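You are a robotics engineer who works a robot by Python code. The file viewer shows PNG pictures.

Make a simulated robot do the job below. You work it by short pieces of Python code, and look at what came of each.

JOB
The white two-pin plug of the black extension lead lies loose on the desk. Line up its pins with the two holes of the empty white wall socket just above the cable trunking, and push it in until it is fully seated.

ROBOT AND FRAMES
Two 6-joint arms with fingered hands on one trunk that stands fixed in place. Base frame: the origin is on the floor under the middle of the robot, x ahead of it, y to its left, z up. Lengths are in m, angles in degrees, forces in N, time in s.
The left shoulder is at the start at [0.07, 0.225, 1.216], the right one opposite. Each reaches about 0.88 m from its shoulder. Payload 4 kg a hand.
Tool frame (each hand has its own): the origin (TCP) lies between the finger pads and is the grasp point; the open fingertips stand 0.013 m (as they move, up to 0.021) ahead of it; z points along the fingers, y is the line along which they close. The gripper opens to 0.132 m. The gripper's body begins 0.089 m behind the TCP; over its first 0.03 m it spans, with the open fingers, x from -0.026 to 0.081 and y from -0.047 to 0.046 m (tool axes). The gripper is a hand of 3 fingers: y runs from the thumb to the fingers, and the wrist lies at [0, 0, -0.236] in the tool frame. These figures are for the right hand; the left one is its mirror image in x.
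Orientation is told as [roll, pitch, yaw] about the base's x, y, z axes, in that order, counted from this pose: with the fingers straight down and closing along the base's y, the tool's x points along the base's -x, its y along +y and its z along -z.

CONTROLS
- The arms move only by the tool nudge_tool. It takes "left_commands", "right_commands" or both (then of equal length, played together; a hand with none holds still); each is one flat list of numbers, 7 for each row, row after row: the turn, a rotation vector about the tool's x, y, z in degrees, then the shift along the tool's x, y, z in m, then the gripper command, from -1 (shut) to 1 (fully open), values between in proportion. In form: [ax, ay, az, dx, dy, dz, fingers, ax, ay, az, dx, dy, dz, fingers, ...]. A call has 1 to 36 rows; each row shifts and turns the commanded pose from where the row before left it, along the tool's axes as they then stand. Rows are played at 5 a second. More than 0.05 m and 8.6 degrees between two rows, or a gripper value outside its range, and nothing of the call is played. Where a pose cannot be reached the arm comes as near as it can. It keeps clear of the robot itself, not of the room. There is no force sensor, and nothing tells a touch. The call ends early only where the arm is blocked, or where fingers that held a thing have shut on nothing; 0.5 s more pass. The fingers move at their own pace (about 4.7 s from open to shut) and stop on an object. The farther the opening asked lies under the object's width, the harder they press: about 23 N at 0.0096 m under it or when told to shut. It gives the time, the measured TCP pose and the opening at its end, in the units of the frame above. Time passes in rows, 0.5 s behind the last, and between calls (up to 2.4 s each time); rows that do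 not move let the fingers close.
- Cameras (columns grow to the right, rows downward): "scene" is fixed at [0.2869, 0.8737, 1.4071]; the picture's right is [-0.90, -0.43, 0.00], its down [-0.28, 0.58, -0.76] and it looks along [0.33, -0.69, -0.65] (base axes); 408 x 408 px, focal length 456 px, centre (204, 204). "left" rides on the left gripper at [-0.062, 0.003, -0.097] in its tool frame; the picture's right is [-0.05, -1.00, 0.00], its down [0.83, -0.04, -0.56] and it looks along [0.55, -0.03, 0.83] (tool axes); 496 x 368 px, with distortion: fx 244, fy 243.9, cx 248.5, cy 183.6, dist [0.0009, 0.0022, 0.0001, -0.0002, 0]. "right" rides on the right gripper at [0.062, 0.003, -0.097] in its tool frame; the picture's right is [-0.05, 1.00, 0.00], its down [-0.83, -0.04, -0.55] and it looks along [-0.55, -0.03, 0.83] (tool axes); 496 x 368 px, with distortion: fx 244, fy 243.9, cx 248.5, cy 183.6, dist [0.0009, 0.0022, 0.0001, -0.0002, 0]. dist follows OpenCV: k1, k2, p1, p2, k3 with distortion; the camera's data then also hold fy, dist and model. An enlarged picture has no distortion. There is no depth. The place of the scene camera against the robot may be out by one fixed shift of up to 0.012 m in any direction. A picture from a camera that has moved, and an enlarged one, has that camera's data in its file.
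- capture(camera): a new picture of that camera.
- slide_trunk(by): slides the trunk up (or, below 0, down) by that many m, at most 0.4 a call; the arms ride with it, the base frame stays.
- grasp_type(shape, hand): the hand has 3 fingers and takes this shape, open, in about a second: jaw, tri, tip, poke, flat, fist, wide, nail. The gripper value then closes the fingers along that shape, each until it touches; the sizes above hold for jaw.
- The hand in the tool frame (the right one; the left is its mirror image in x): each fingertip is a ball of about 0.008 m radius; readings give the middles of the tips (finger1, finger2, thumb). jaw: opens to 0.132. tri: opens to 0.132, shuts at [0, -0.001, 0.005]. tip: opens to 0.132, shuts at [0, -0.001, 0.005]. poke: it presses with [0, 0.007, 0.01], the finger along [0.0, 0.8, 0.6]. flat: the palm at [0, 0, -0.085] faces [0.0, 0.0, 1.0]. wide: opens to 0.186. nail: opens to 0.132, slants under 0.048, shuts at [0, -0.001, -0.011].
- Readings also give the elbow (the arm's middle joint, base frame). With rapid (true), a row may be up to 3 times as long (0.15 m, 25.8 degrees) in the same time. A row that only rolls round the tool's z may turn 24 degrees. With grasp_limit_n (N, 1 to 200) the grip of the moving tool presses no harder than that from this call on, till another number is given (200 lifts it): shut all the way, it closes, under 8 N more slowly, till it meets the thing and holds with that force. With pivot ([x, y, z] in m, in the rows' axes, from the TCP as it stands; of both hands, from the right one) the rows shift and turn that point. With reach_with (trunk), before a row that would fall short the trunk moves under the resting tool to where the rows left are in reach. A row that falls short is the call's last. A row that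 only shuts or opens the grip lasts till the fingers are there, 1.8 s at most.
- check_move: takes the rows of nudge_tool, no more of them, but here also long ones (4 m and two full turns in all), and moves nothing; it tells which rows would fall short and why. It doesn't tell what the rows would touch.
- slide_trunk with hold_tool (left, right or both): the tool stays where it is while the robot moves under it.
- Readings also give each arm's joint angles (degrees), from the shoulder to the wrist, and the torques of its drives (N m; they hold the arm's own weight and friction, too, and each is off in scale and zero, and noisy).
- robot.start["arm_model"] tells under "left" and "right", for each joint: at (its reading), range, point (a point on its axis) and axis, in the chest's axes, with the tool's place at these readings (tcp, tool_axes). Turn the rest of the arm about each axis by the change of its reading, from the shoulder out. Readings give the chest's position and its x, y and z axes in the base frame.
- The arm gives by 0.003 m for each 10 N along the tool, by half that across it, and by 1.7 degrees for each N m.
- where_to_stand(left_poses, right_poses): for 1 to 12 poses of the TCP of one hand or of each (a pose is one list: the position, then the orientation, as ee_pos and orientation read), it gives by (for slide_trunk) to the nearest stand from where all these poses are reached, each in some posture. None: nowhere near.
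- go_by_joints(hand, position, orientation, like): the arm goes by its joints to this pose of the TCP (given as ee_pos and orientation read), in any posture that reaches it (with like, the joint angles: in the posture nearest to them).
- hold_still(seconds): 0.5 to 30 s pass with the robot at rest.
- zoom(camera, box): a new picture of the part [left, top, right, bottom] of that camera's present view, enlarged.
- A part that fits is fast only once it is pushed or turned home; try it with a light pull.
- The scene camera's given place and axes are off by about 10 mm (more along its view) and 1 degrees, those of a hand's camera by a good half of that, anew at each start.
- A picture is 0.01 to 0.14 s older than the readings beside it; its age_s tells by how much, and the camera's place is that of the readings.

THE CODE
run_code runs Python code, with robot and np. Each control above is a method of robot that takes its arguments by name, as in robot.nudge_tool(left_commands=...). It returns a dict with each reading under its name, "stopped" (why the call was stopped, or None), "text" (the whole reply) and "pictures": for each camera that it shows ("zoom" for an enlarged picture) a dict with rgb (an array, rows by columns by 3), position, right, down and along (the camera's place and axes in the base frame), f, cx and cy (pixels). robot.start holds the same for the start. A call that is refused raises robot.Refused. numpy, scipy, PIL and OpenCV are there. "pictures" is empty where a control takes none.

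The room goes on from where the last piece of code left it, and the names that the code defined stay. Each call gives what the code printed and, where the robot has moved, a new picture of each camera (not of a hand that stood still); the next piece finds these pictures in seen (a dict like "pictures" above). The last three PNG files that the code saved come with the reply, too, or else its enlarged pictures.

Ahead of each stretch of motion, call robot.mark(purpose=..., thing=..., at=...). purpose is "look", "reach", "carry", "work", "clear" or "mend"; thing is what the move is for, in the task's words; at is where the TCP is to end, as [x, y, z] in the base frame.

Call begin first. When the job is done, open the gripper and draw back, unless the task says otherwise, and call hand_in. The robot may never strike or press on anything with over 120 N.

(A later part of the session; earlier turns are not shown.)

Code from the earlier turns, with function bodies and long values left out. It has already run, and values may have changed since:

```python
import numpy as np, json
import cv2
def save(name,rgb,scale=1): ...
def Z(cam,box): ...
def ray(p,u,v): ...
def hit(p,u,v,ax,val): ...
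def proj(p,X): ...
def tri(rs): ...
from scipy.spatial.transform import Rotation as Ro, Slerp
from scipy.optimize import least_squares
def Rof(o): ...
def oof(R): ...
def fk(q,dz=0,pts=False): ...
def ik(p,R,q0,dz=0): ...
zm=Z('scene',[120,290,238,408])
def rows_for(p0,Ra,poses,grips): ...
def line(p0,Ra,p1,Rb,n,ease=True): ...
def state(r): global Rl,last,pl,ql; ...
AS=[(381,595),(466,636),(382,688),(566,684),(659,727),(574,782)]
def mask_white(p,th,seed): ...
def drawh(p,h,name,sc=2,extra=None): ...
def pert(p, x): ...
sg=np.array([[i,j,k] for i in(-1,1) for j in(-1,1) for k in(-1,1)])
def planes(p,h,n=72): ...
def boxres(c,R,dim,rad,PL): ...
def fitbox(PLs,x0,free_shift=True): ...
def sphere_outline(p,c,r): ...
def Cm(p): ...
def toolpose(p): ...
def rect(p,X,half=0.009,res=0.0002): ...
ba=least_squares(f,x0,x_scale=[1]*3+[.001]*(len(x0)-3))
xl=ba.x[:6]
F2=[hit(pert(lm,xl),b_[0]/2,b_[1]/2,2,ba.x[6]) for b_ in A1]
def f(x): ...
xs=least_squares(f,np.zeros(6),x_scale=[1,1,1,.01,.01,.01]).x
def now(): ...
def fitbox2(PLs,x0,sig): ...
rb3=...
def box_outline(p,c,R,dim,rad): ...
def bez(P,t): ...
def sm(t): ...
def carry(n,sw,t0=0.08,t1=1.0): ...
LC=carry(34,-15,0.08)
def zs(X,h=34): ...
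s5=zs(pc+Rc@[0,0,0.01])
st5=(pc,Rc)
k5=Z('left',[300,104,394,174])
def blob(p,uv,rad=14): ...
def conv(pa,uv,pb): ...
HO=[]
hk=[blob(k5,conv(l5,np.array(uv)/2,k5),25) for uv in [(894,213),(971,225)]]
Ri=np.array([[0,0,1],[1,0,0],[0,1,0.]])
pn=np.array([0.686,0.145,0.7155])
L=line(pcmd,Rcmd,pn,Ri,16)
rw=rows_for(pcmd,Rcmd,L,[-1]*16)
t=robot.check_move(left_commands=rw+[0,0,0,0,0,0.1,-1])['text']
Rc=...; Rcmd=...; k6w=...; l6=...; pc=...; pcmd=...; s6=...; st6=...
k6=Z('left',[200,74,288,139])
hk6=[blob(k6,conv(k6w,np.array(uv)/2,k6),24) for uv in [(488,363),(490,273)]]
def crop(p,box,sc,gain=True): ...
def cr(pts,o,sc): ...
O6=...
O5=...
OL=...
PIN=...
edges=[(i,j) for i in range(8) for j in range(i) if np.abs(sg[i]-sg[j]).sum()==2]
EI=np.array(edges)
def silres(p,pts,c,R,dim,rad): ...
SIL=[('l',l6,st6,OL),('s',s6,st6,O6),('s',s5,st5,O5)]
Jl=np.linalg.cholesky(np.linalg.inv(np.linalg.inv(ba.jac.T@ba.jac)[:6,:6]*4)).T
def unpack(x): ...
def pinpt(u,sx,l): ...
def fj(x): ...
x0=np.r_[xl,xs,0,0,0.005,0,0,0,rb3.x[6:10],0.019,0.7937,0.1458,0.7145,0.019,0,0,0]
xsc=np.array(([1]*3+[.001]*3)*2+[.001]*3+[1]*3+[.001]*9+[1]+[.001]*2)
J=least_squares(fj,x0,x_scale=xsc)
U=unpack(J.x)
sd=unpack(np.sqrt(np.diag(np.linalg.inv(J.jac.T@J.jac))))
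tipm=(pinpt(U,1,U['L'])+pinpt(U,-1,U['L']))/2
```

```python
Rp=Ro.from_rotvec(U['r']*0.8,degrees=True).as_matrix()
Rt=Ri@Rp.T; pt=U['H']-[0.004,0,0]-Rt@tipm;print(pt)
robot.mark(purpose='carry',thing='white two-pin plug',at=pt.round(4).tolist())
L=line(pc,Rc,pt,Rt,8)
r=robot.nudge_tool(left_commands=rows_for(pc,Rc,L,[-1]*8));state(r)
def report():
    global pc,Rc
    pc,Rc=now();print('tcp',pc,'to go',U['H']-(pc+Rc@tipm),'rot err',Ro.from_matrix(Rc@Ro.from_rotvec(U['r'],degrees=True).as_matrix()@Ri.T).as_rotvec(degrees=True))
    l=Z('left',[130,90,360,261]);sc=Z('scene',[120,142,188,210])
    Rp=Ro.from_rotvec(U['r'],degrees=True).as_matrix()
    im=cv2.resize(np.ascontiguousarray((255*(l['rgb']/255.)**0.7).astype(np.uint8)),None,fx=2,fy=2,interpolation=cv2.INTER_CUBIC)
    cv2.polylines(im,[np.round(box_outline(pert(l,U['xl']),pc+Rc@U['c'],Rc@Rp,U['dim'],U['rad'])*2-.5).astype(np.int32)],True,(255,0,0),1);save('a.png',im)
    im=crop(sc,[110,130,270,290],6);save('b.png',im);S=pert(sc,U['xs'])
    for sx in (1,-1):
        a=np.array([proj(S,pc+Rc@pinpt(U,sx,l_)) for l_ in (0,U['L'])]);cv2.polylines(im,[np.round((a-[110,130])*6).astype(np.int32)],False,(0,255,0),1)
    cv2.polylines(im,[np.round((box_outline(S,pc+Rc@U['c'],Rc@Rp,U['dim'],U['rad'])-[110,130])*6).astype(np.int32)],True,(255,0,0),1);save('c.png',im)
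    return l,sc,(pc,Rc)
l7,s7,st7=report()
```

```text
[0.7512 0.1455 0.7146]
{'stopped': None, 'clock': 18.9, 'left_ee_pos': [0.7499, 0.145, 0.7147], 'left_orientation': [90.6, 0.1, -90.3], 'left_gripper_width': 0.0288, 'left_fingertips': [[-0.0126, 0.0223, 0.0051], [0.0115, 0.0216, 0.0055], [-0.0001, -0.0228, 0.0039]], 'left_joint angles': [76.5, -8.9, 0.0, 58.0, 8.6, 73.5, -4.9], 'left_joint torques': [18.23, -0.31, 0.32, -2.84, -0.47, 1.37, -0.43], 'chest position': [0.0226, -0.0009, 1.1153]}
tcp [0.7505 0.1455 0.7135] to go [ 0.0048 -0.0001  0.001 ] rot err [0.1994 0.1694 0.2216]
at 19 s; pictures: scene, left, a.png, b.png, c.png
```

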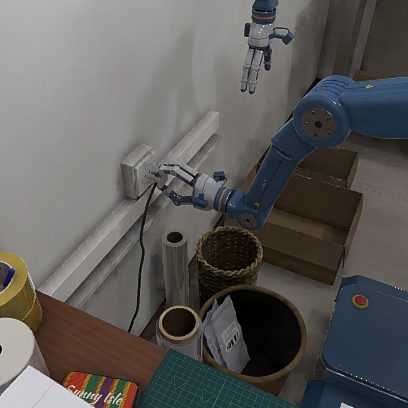

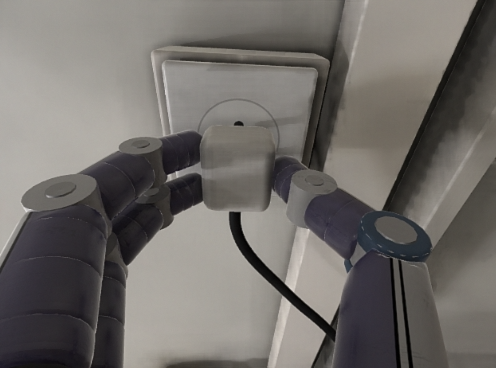

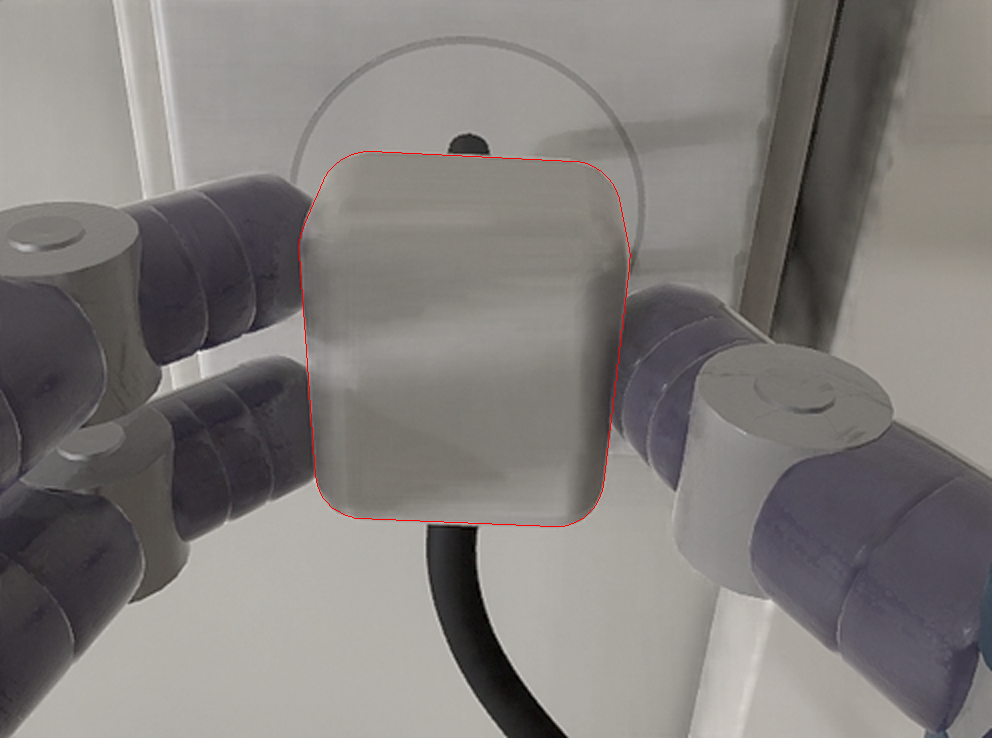

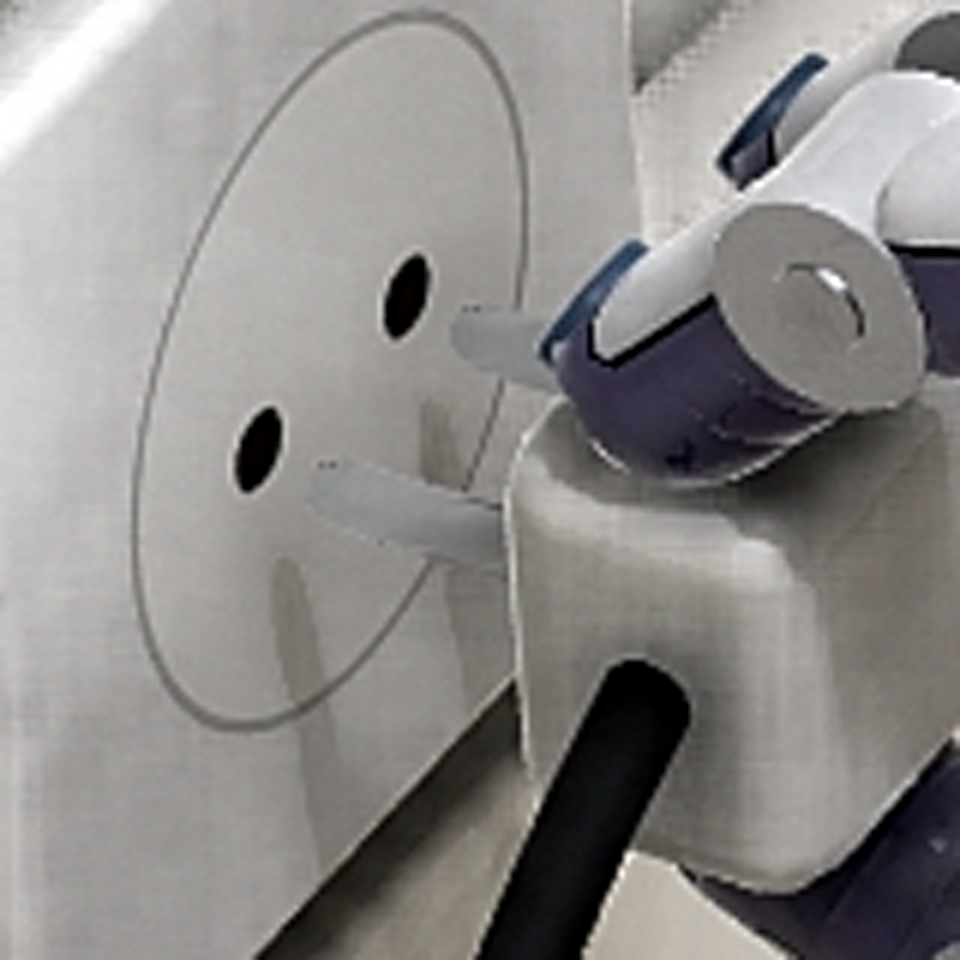

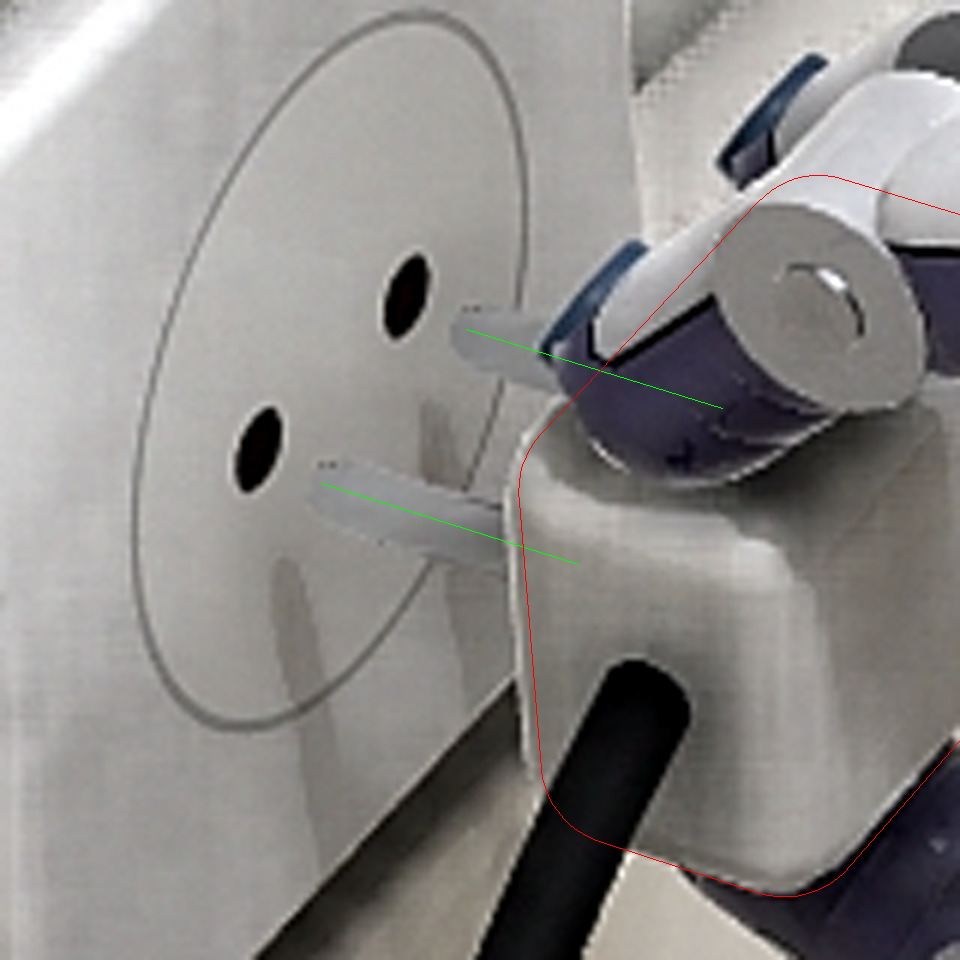

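```python
k7=Z('left',[195,92,283,157]);save('a.png',255*(k7['rgb']/255.)**0.7,2)
def ringfit(p,Hx,guess,angs,r0=0.026):
    g=cv2.GaussianBlur(p['rgb'].astype(np.float32).mean(2),(0,0),1.0);P=[]
    for a in np.radians(angs):
        rr=np.linspace(r0-0.003,r0+0.003,121);X=np.stack([np.full_like(rr,Hx),guess[1]+rr*np.cos(a),guess[2]+rr*np.sin(a)],1)
        uv=(proj(p,X)-.5).astype(np.float32)
        v=cv2.remap(g,uv[None,:,0],uv[None,:,1],cv2.INTER_LINEAR,borderMode=cv2.BORDER_REPLICATE)[0]
        w=np.clip(np.median(v)-v-0.4*(np.median(v)-v.min()),0,None);P.append((X*w[:,None]).sum(0)/w.sum())
    P=np.array(P)[:,1:]
    r=least_squares(lambda x:(np.linalg.norm(P-x[:2],axis=1)-x[2])*1e4,[guess[1],guess[2],r0],loss='soft_l1');return r.x,r.fun.std()/1e4
print(ringfit(pert(k5,U['xl']),U['H'][0],U['H'],np.arange(0,360,10)))
print(ringfit(pert(k6,U['xl']),U['H'][0],U['H'],np.arange(70,291,10)))
print(ringfit(pert(l7,U['xl']),U['H'][0],U['H'],np.arange(105,271,5)))
print(hit(pert(l7,U['xl']),468.5/2,153.5/2,0,U['H'][0])+[0,0.0095,0])
pin7=[(1,cr([(311,482),(345,492),(495,537)],[110,130],6)),(-1,cr([(453,327),(490,340)],[110,130],6))]
def f(d):
    o=[];S=pert(s7,U['xs'])
    for sx,pts in pin7:
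        a=proj(S,pc+d+Rc@pinpt(U,sx,U['L']));b=proj(S,pc+d+Rc@pinpt(U,sx,0));e=(b-a)/np.linalg.norm(b-a);n=np.array([-e[1],e[0]])
        o+=[(a-pts[0])/0.7,(pts[1:]-a)@n/0.5]
    o.append((proj(pert(l7,U['xl']),U['H']-[0,0.0095,0]-d)-np.array([468.5,153.5])/2)/0.7)
    return np.concatenate(o)
rr=least_squares(f,np.zeros(3),x_scale=.001);print(rr.x,rr.fun.round(1),'to go',U['H']-(pc+rr.x+Rc@tipm))
```

```text
(array([0.1464, 0.7144, 0.0248]), np.float64(4.3655499151124765e-05))
(array([0.1464, 0.7145, 0.0249]), np.float64(1.672584013839588e-05))
(array([0.1468, 0.7147, 0.0251]), np.float64(7.045951948718092e-05))
[0.7926 0.1466 0.7147]
[ 0.0009  0.0001 -0.0001] [-0.4 -0.2 -0.1 -0.8  0.5  0.2  0.5  0.3  0.3] to go [ 0.0039 -0.0002  0.0012]
at 19 s; pictures: a.png
```

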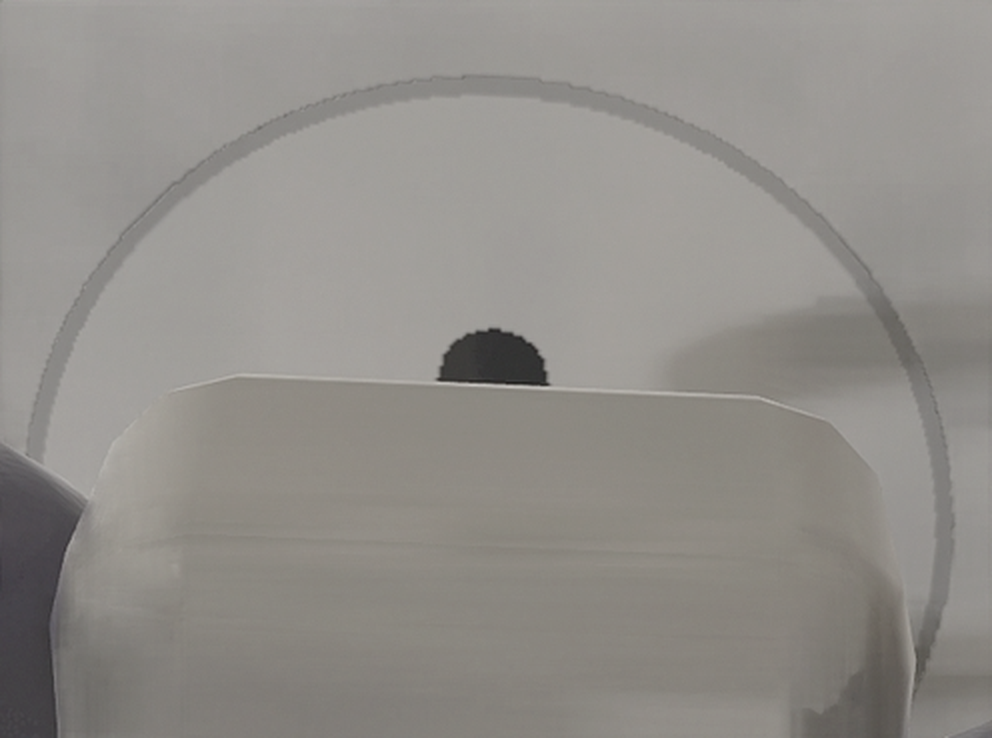

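```python
def shifts(ds,g=-1):
    out=[]
    for d in ds: out+=[0,0,0]+[float(v) for v in Rc.T@np.array(d)]+[g]
    return out
robot.mark(purpose='work',thing='white two-pin plug into the wall socket',at=[0.775,0.1454,0.7147])
r=robot.nudge_tool(left_commands=shifts([[0.001,-0.0001,0.0012],[0.001,0,0],[0.0015,0,0],[0.0015,0,0],[0.0015,0,0],[0.0015,0,0],[0.002,0,0]]));state(r)
l8,s8,st8=report()
print(ringfit(pert(l8,U['xl']),U['H'][0],U['H'],np.arange(115,271,5)))
```

```text
{'stopped': None, 'clock': 21.1, 'left_ee_pos': [0.7599, 0.1426, 0.7152], 'left_orientation': [90.5, 0.2, -90.3], 'left_gripper_width': 0.0288, 'left_fingertips': [[-0.0126, 0.0223, 0.0051], [0.0115, 0.0216, 0.0055], [-0.0001, -0.0228, 0.0039]], 'left_joint angles': [75.9, -8.7, 0.0, 55.2, 8.5, 71.3, -5.3], 'left_joint torques': [19.24, -0.67, 0.08, -4.22, -0.5, 1.61, -0.51], 'chest position': [0.0225, -0.0009, 1.1153]}
tcp [0.7595 0.1441 0.7153] to go [-0.0043  0.0014 -0.0007] rot err [0.1033 0.1868 0.1793]
(array([0.1461, 0.7153, 0.0254]), np.float64(4.0075728334540836e-05))
at 21 s; pictures: scene, left, a.png, b.png, c.png
```

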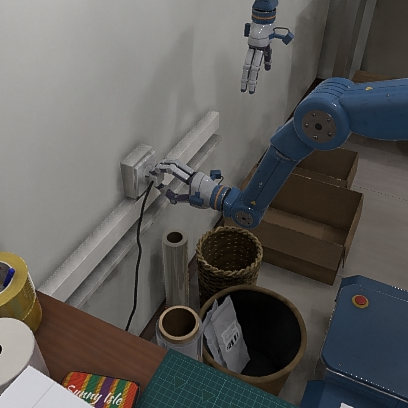

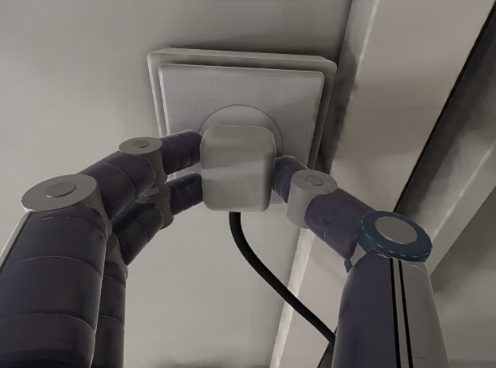

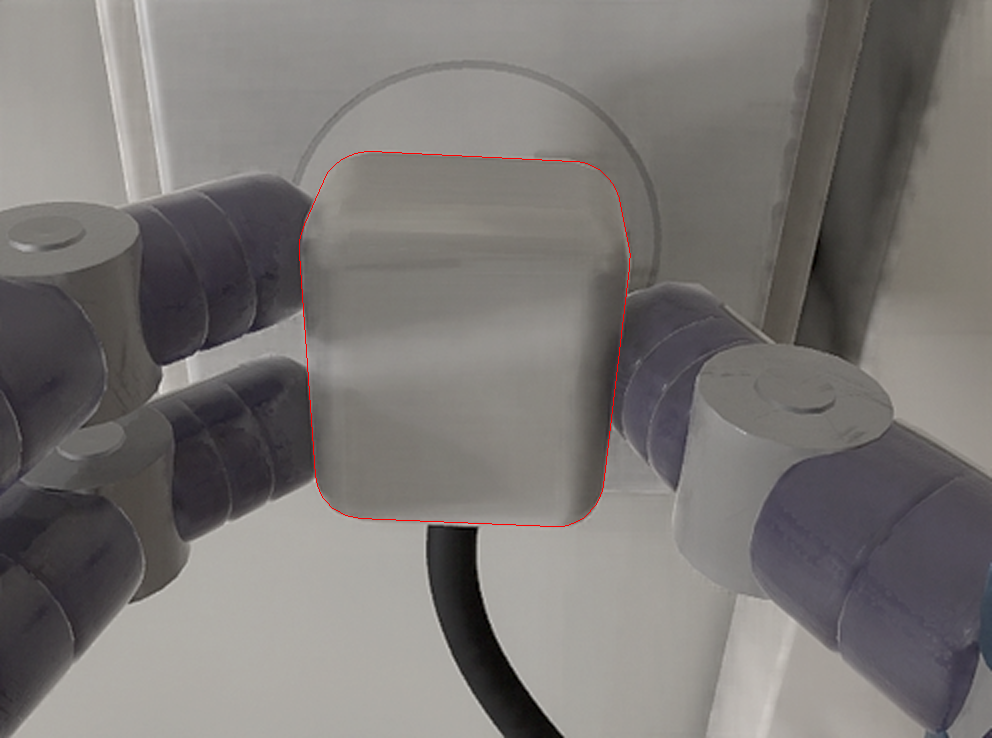

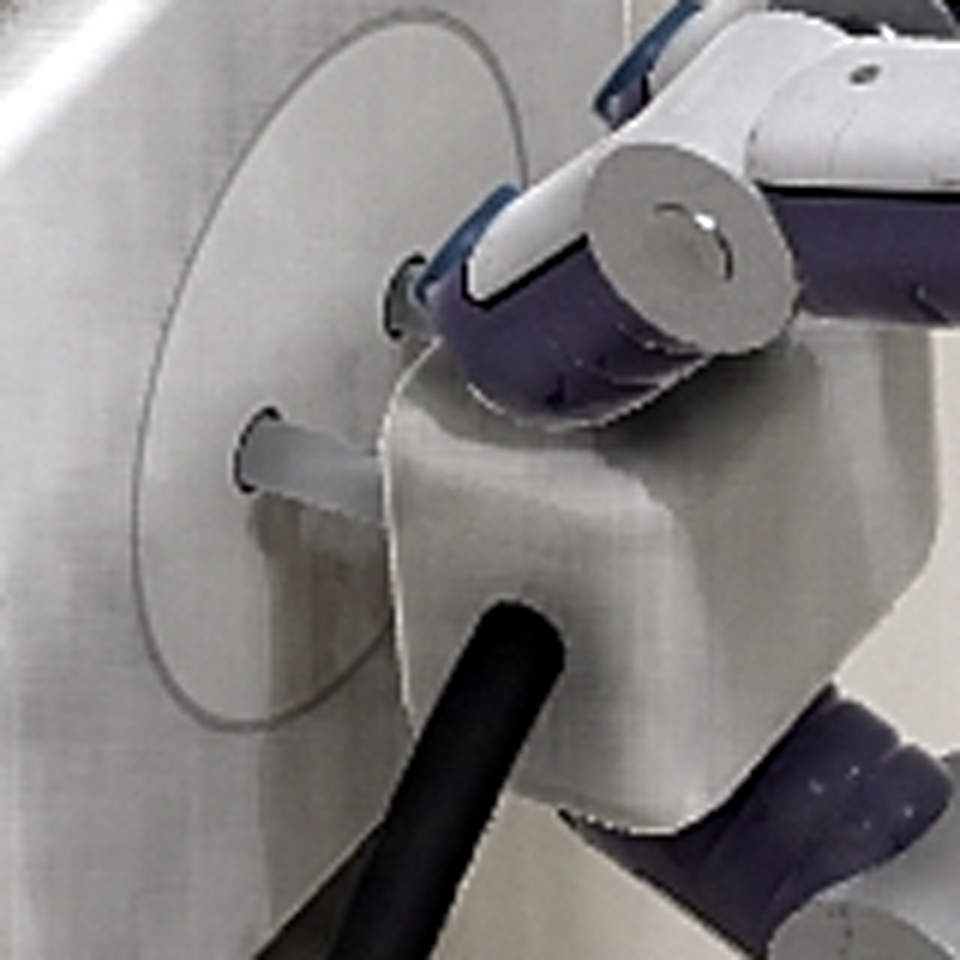

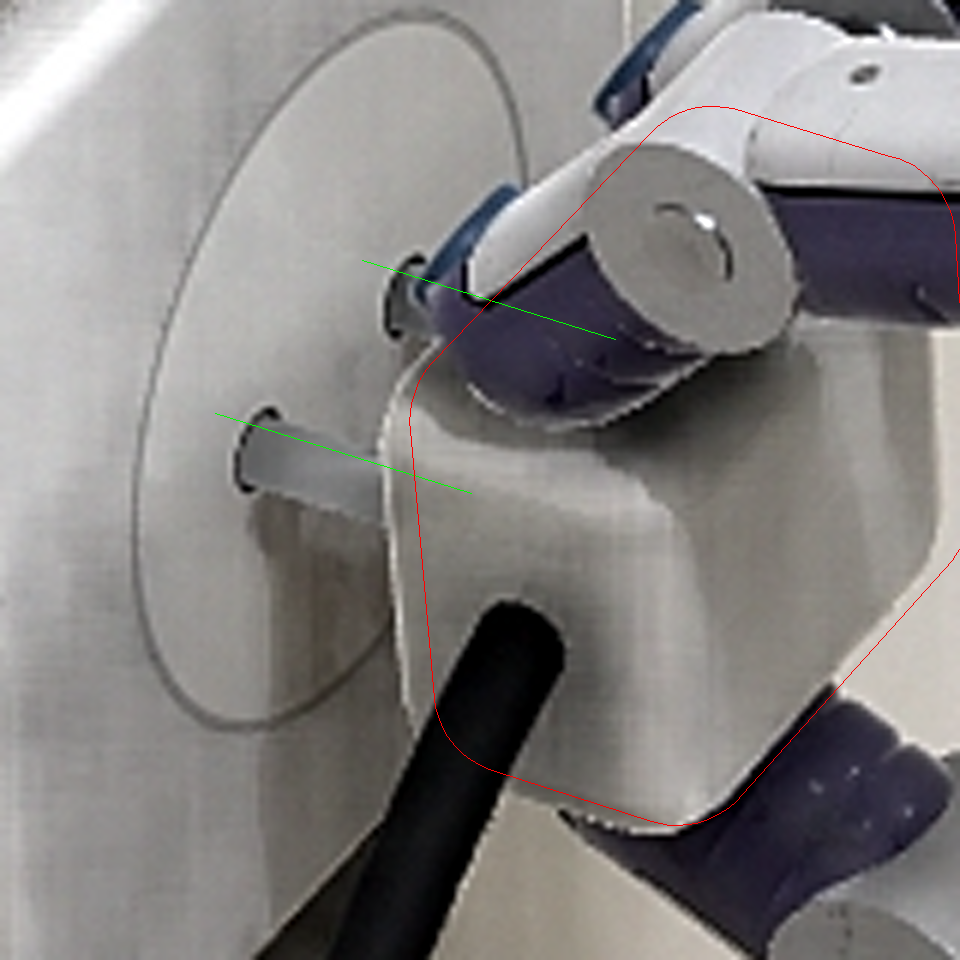

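```python
r=robot.nudge_tool(left_commands=shifts([[0.002,0,0]]*10));state(r)
l9,s9,st9=report()
print(ringfit(pert(l9,U['xl']),U['H'][0],U['H'],np.arange(120,260,5)))
```

```text
{'stopped': None, 'clock': 23.5, 'left_ee_pos': [0.7788, 0.1443, 0.7213], 'left_orientation': [91.7, -0.4, -90.2], 'left_gripper_width': 0.0329, 'left_fingertips': [[-0.0115, 0.0177, 0.0026], [0.0124, 0.0165, 0.0032], [-0.0001, -0.0279, 0.0033]], 'left_joint angles': [73.7, -8.3, 0.0, 48.4, 8.3, 67.8, -5.7], 'left_joint torques': [50.62, -1.09, 0.15, -24.87, -1.37, 6.85, -0.23], 'chest position': [0.0202, 0.0008, 1.1153]}
tcp [0.7783 0.1466 0.7212] to go [-0.0231 -0.0013 -0.0073] rot err [-0.2936 -0.917   0.3852]
(array([0.1473, 0.7154, 0.0244]), np.float64(0.00031045383480481575))
at 23 s; pictures: scene, left, a.png, b.png, c.png
```

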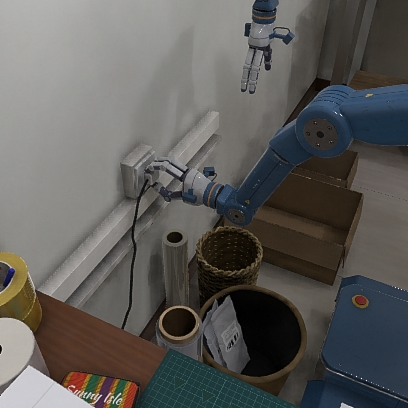

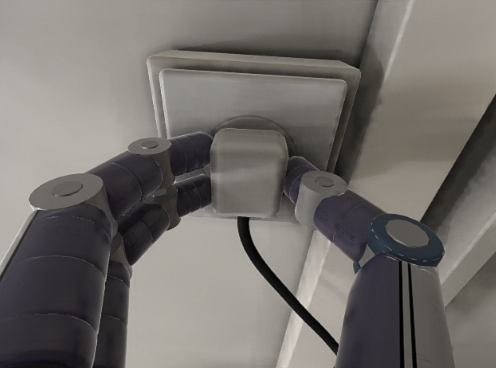

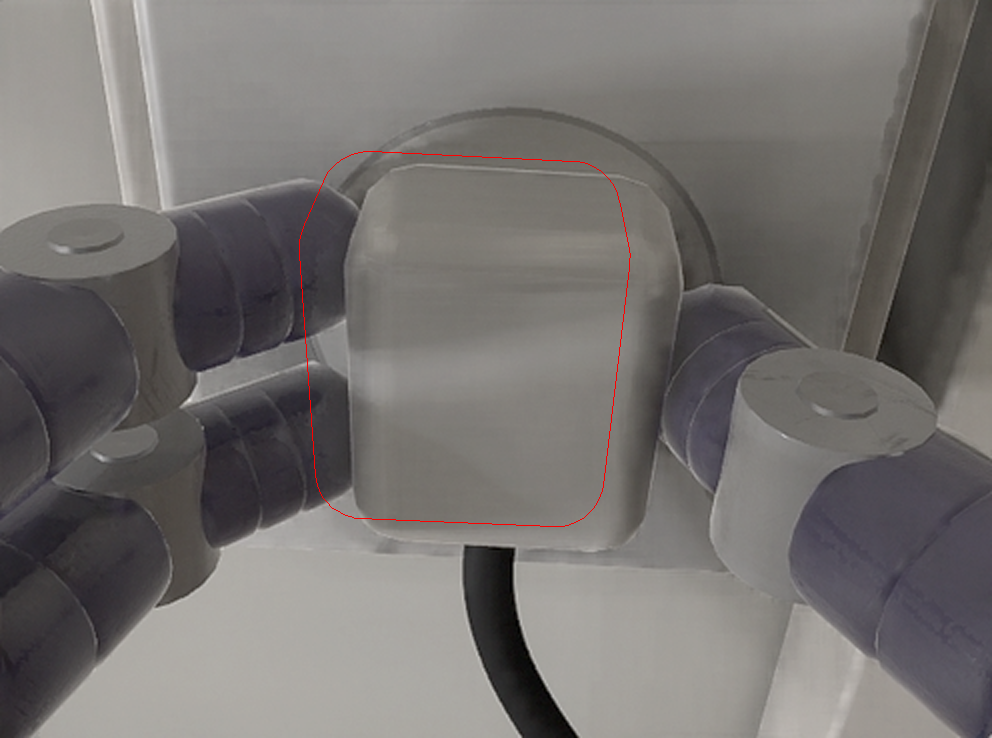

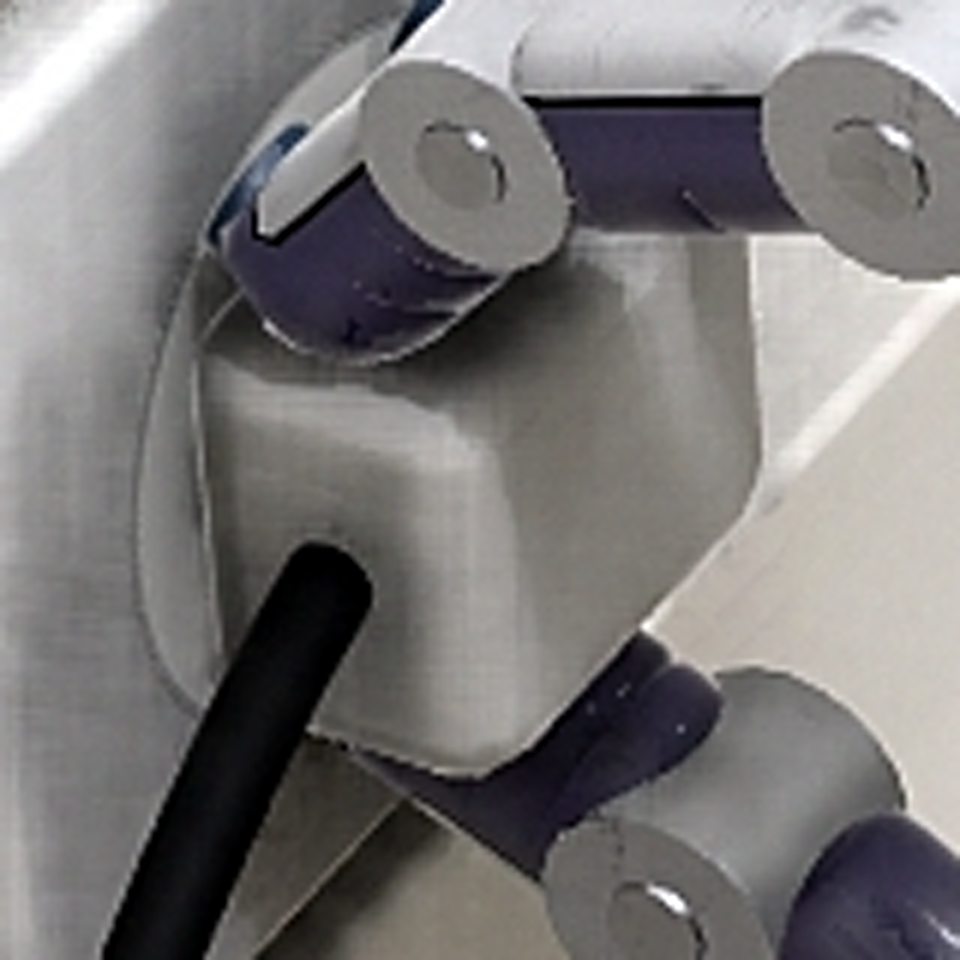

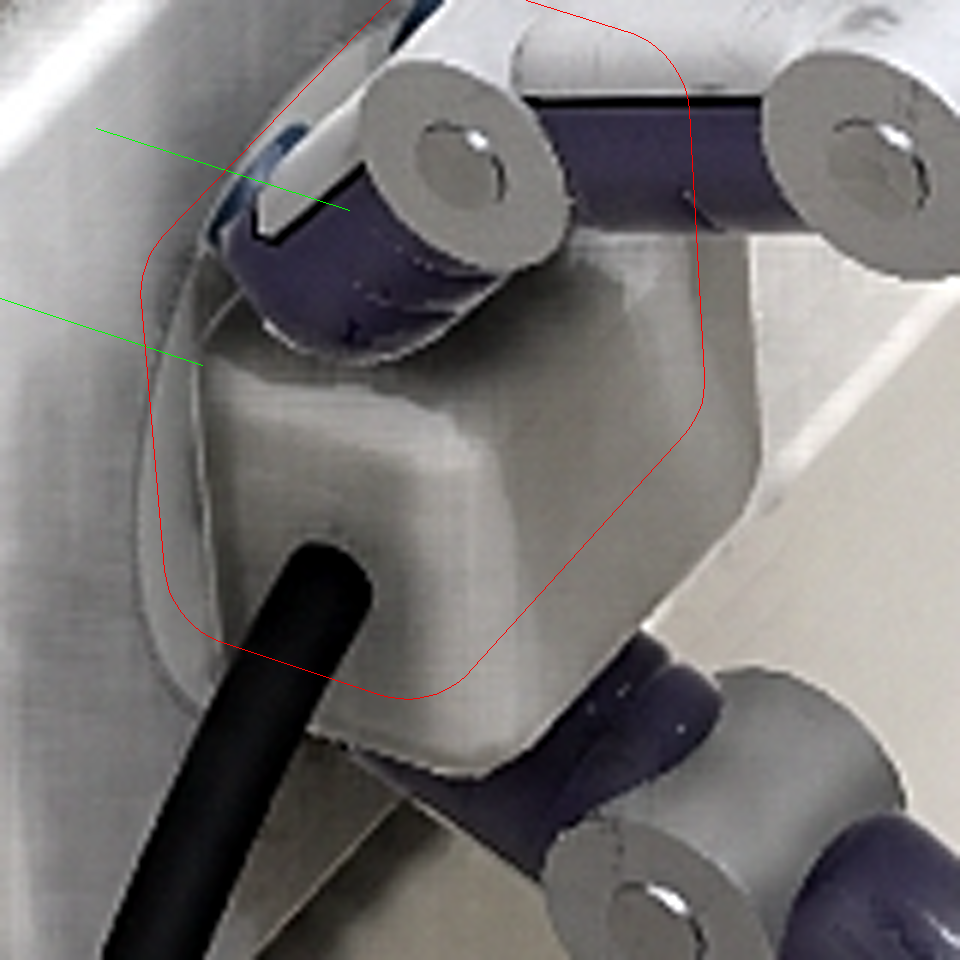

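```python
robot.mark(purpose='work',thing='white two-pin plug (light pull to check)',at=[0.773,0.1454,0.7147])
Rc=st8[1]
r=robot.nudge_tool(left_commands=shifts([[-0.002,0,0],[-0.002,0,0],[-0.0015,0,0],[-0.001,0,0]]));state(r)
l10,s10,st10=report()
def shift_of(a,b,box):
    A=a['rgb'].astype(np.float32).mean(2);B=b['rgb'].astype(np.float32).mean(2)
    T=cv2.resize(A[box[1]:box[3],box[0]:box[2]],None,fx=6,fy=6,interpolation=cv2.INTER_CUBIC)
    I=cv2.resize(B[box[1]-20:box[3]+20,box[0]-50:box[2]+60],None,fx=6,fy=6,interpolation=cv2.INTER_CUBIC)
    _,mx,_,l=cv2.minMaxLoc(cv2.matchTemplate(I,T,cv2.TM_CCOEFF_NORMED));return (np.array(l)-[300,120])/12.8,round(mx,3)
bx=[150,214,178,240]
for n,p in (('before',s7),('entered',s8),('now',s10)): print(n,shift_of(s9,p,bx))
```

```text
{'stopped': 'stopped in row 1 (left hand): the arm was blocked; the commanded pose is now the measured one', 'clock': 24.1, 'left_ee_pos': [0.776, 0.1448, 0.7287], 'left_orientation': [90.5, -0.4, -89.9], 'left_gripper_width': 0.0351, 'left_fingertips': [[-0.0123, 0.0091, 0.0001], [0.0127, 0.0087, 0.0014], [-0.0002, -0.0355, 0.0047]], 'left_joint angles': [78.0, -8.9, 0.0, 55.3, 9.4, 69.7, -5.1], 'left_joint torques': [36.28, -2.84, 0.21, -9.02, -1.4, 3.78, -0.2], 'chest position': [0.0268, 0.0007, 1.1146]}
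tcp [0.778  0.1461 0.7288] to go [-0.0228 -0.001  -0.0144] rot err [-0.4004  0.0244  0.6281]
before (array([24.9219,  9.2969]), 0.965)
entered (array([15.1562,  4.6875]), 0.977)
now (array([ 0.2344, -0.0781]), 0.993)
at 24 s; pictures: scene, right, left, a.png, b.png, c.png
```

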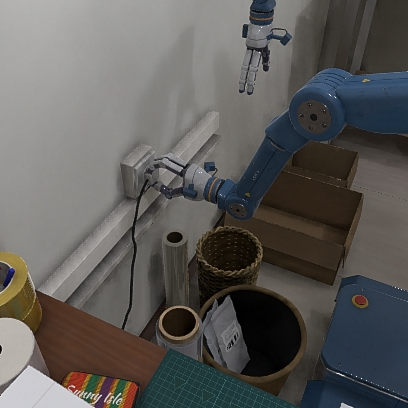

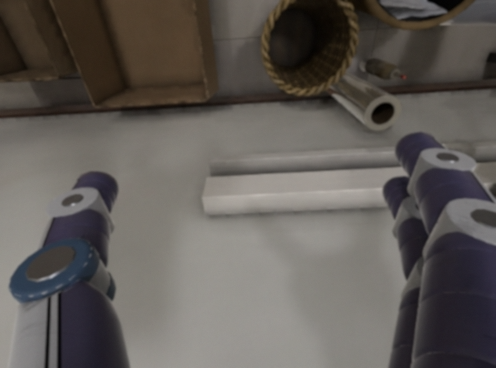

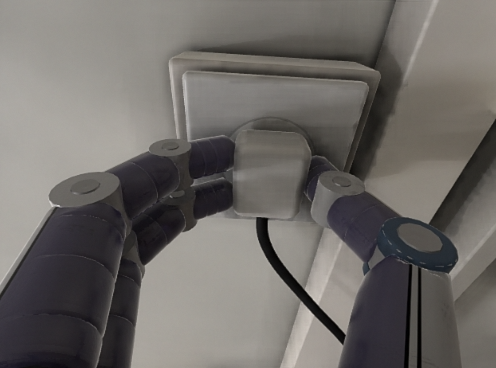

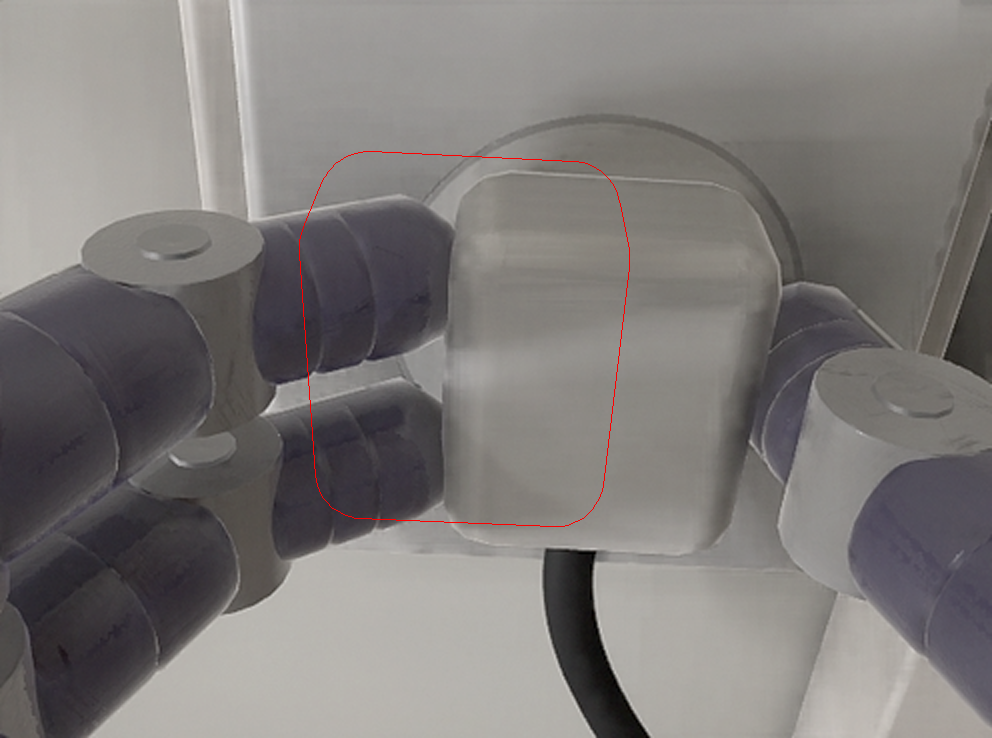

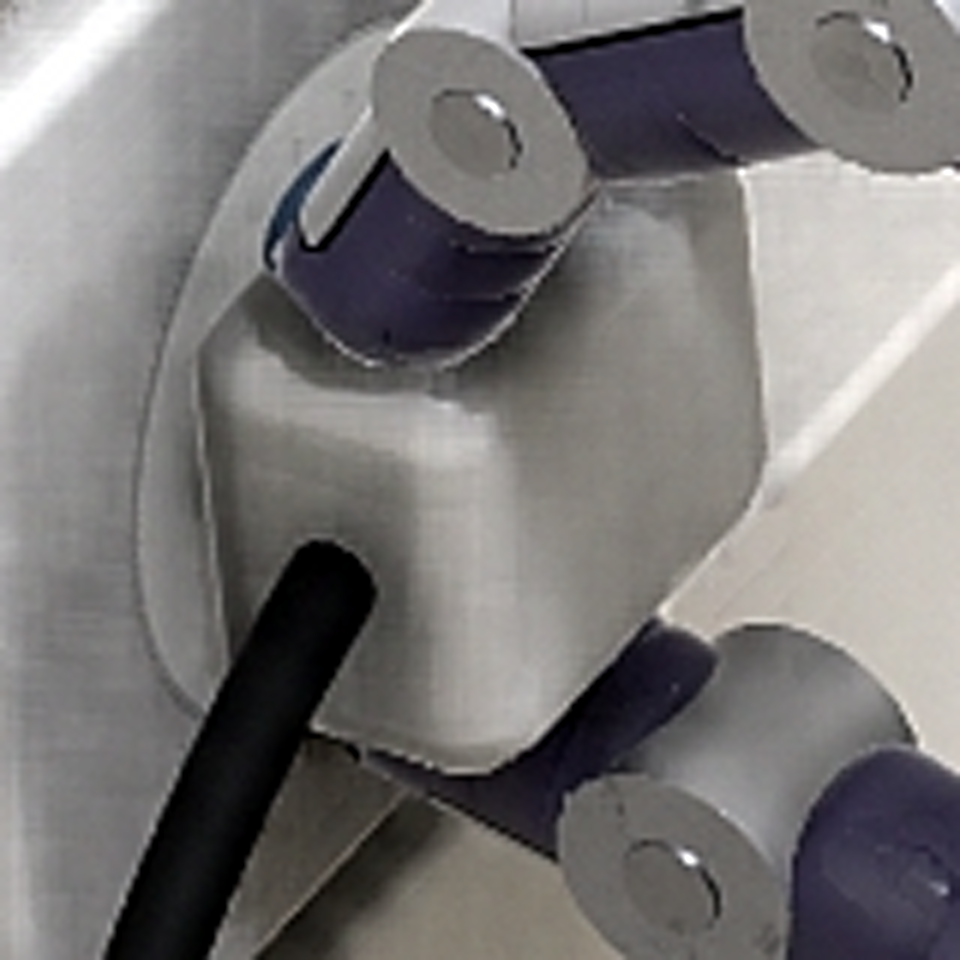

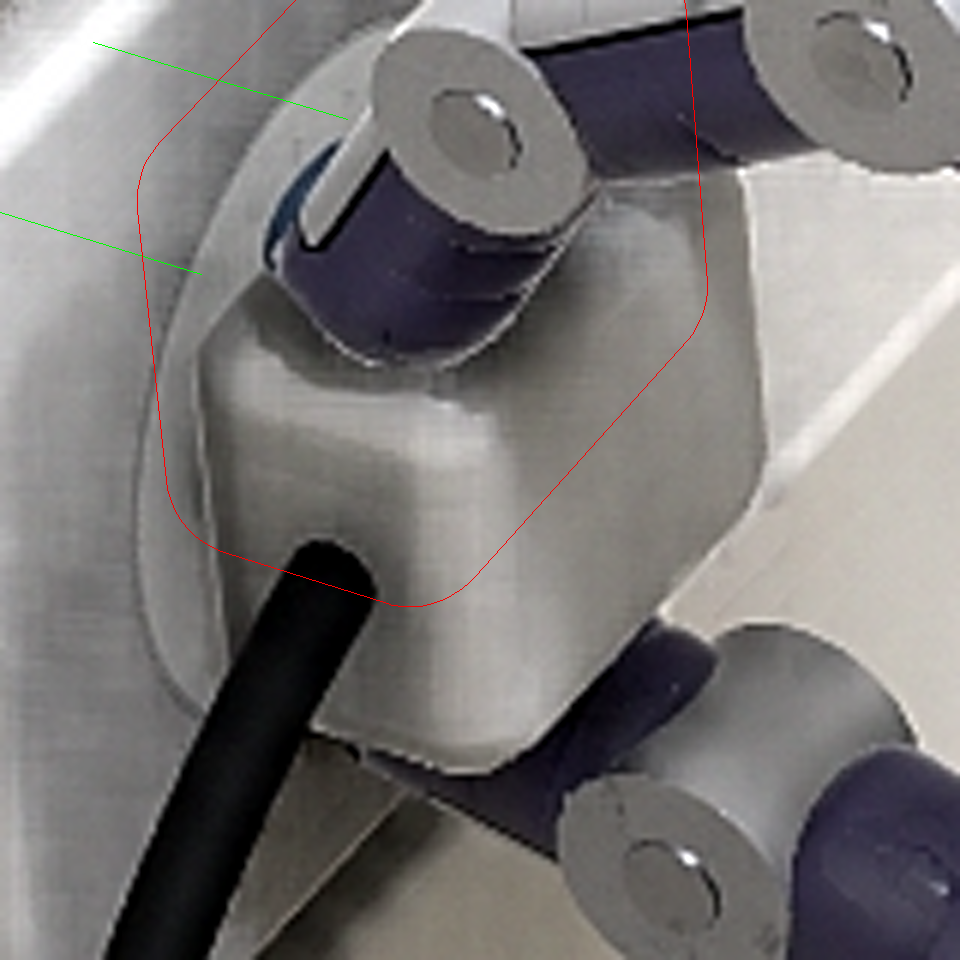

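```python
O10=np.array([(515,172),(485,179),(460,203),(449,270),(446,380),(444,490),(450,525),(468,542),(530,548),(600,551),(680,554),(712,545),(730,520),(755,400),(780,290),(778,265),(750,203),(728,187),(700,182),(600,176)])/2
Lc=pert(l10,U['xl']);pc,Rc=st10
def f(x): return np.r_[silres(Lc,O10,pc+Rc@x[:3],Rc@Ro.from_rotvec(x[3:],degrees=True).as_matrix(),U['dim'],U['rad'])/0.00015,x[3:]/2]
q=least_squares(f,[0.001,-0.014,0.002,0,0,0],x_scale=[.001]*3+[1]*3);print(q.x,q.fun.std(),'hand to neutral (base)',Rc@(q.x[:3]-U['c']))
print(robot.check_move(left_commands=[0,0,0,0,0,0,-1])['text'],[(pc+Rc@np.array(t)).round(4) for t in last['left_fingertips']])
OS=cr([(197,380),(203,470),(213,570),(222,650),(215,325),(250,288),(340,742),(440,771),(490,769),(570,705),(655,617),(745,512),(766,450),(760,330),(750,210)],[110,130],6)
def plugscene(p,O):
    def f(x): return silres(pert(p,U['xs']),O,U['H']+[-U['dim'][2]/2-x[0],0,x[1]],Ri,U['dim'],U['rad'])/0.0003
    q=least_squares(f,[0,0],x_scale=.001);return q.x*1000,q.fun.std()
print('gap, dz (mm)',plugscene(s10,OS))
```

```text
[ 0.0017 -0.0151  0.0027  0.1433  1.6656  0.5998] 1.1643547795360722 hand to neutral (base) [-0.0028  0.0006 -0.0151]
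every row is in reach
left fingertips at the last pose, as now bent (base frame): [[0.779, 0.131, 0.734], [0.779, 0.155, 0.734], [0.785, 0.143, 0.689]] [array([0.7781, 0.1339, 0.738 ]), array([0.7793, 0.1589, 0.7375]), array([0.7832, 0.1457, 0.6934])]
gap, dz (mm) (array([0.1375, 0.2983]), np.float64(0.5750538960887162))
at 24 s; pictures: scene
```

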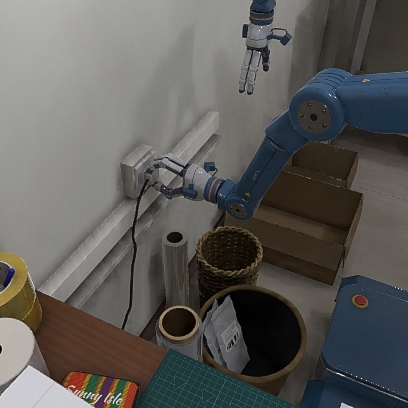

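```python
robot.mark(purpose='work',thing='white two-pin plug (light pull to check)',at=[0.774,0.1454,0.7143])
r=robot.nudge_tool(left_commands=shifts([[-0.0007,0,-0.002],[-0.0009,0.0002,-0.0035],[-0.0009,0.0002,-0.0035],[-0.0008,0,-0.002],[-0.0008,0,0],[-0.0008,0,0]]));state(r)
l11,s11,st11=report()
print('plug shift',shift_of(s9,s11,bx))
```

```text
{'stopped': 'stopped in row 2 (left hand): the arm was blocked; the commanded pose is now the measured one', 'clock': 25.0, 'left_ee_pos': [0.7769, 0.1431, 0.7349], 'left_orientation': [90.7, -0.8, -89.7], 'left_gripper_width': 0.0399, 'left_fingertips': [[-0.0115, 0.005, -0.0014], [0.0119, 0.0047, 0.0001], [0.0008, -0.0407, 0.0038]], 'left_joint angles': [79.0, -9.1, 0.0, 56.2, 9.7, 69.7, -4.8], 'left_joint torques': [42.31, -1.77, -0.44, -16.07, -1.64, 7.74, -0.23], 'chest position': [0.0253, 0.0008, 1.115]}
tcp [0.7787 0.1452 0.7336] to go [-0.0234 -0.0001 -0.0191] rot err [-0.6646  0.11    0.6864]
plug shift (array([ 0.3125, -0.3125]), 0.992)
at 25 s; pictures: scene, left, a.png, b.png, c.png
```

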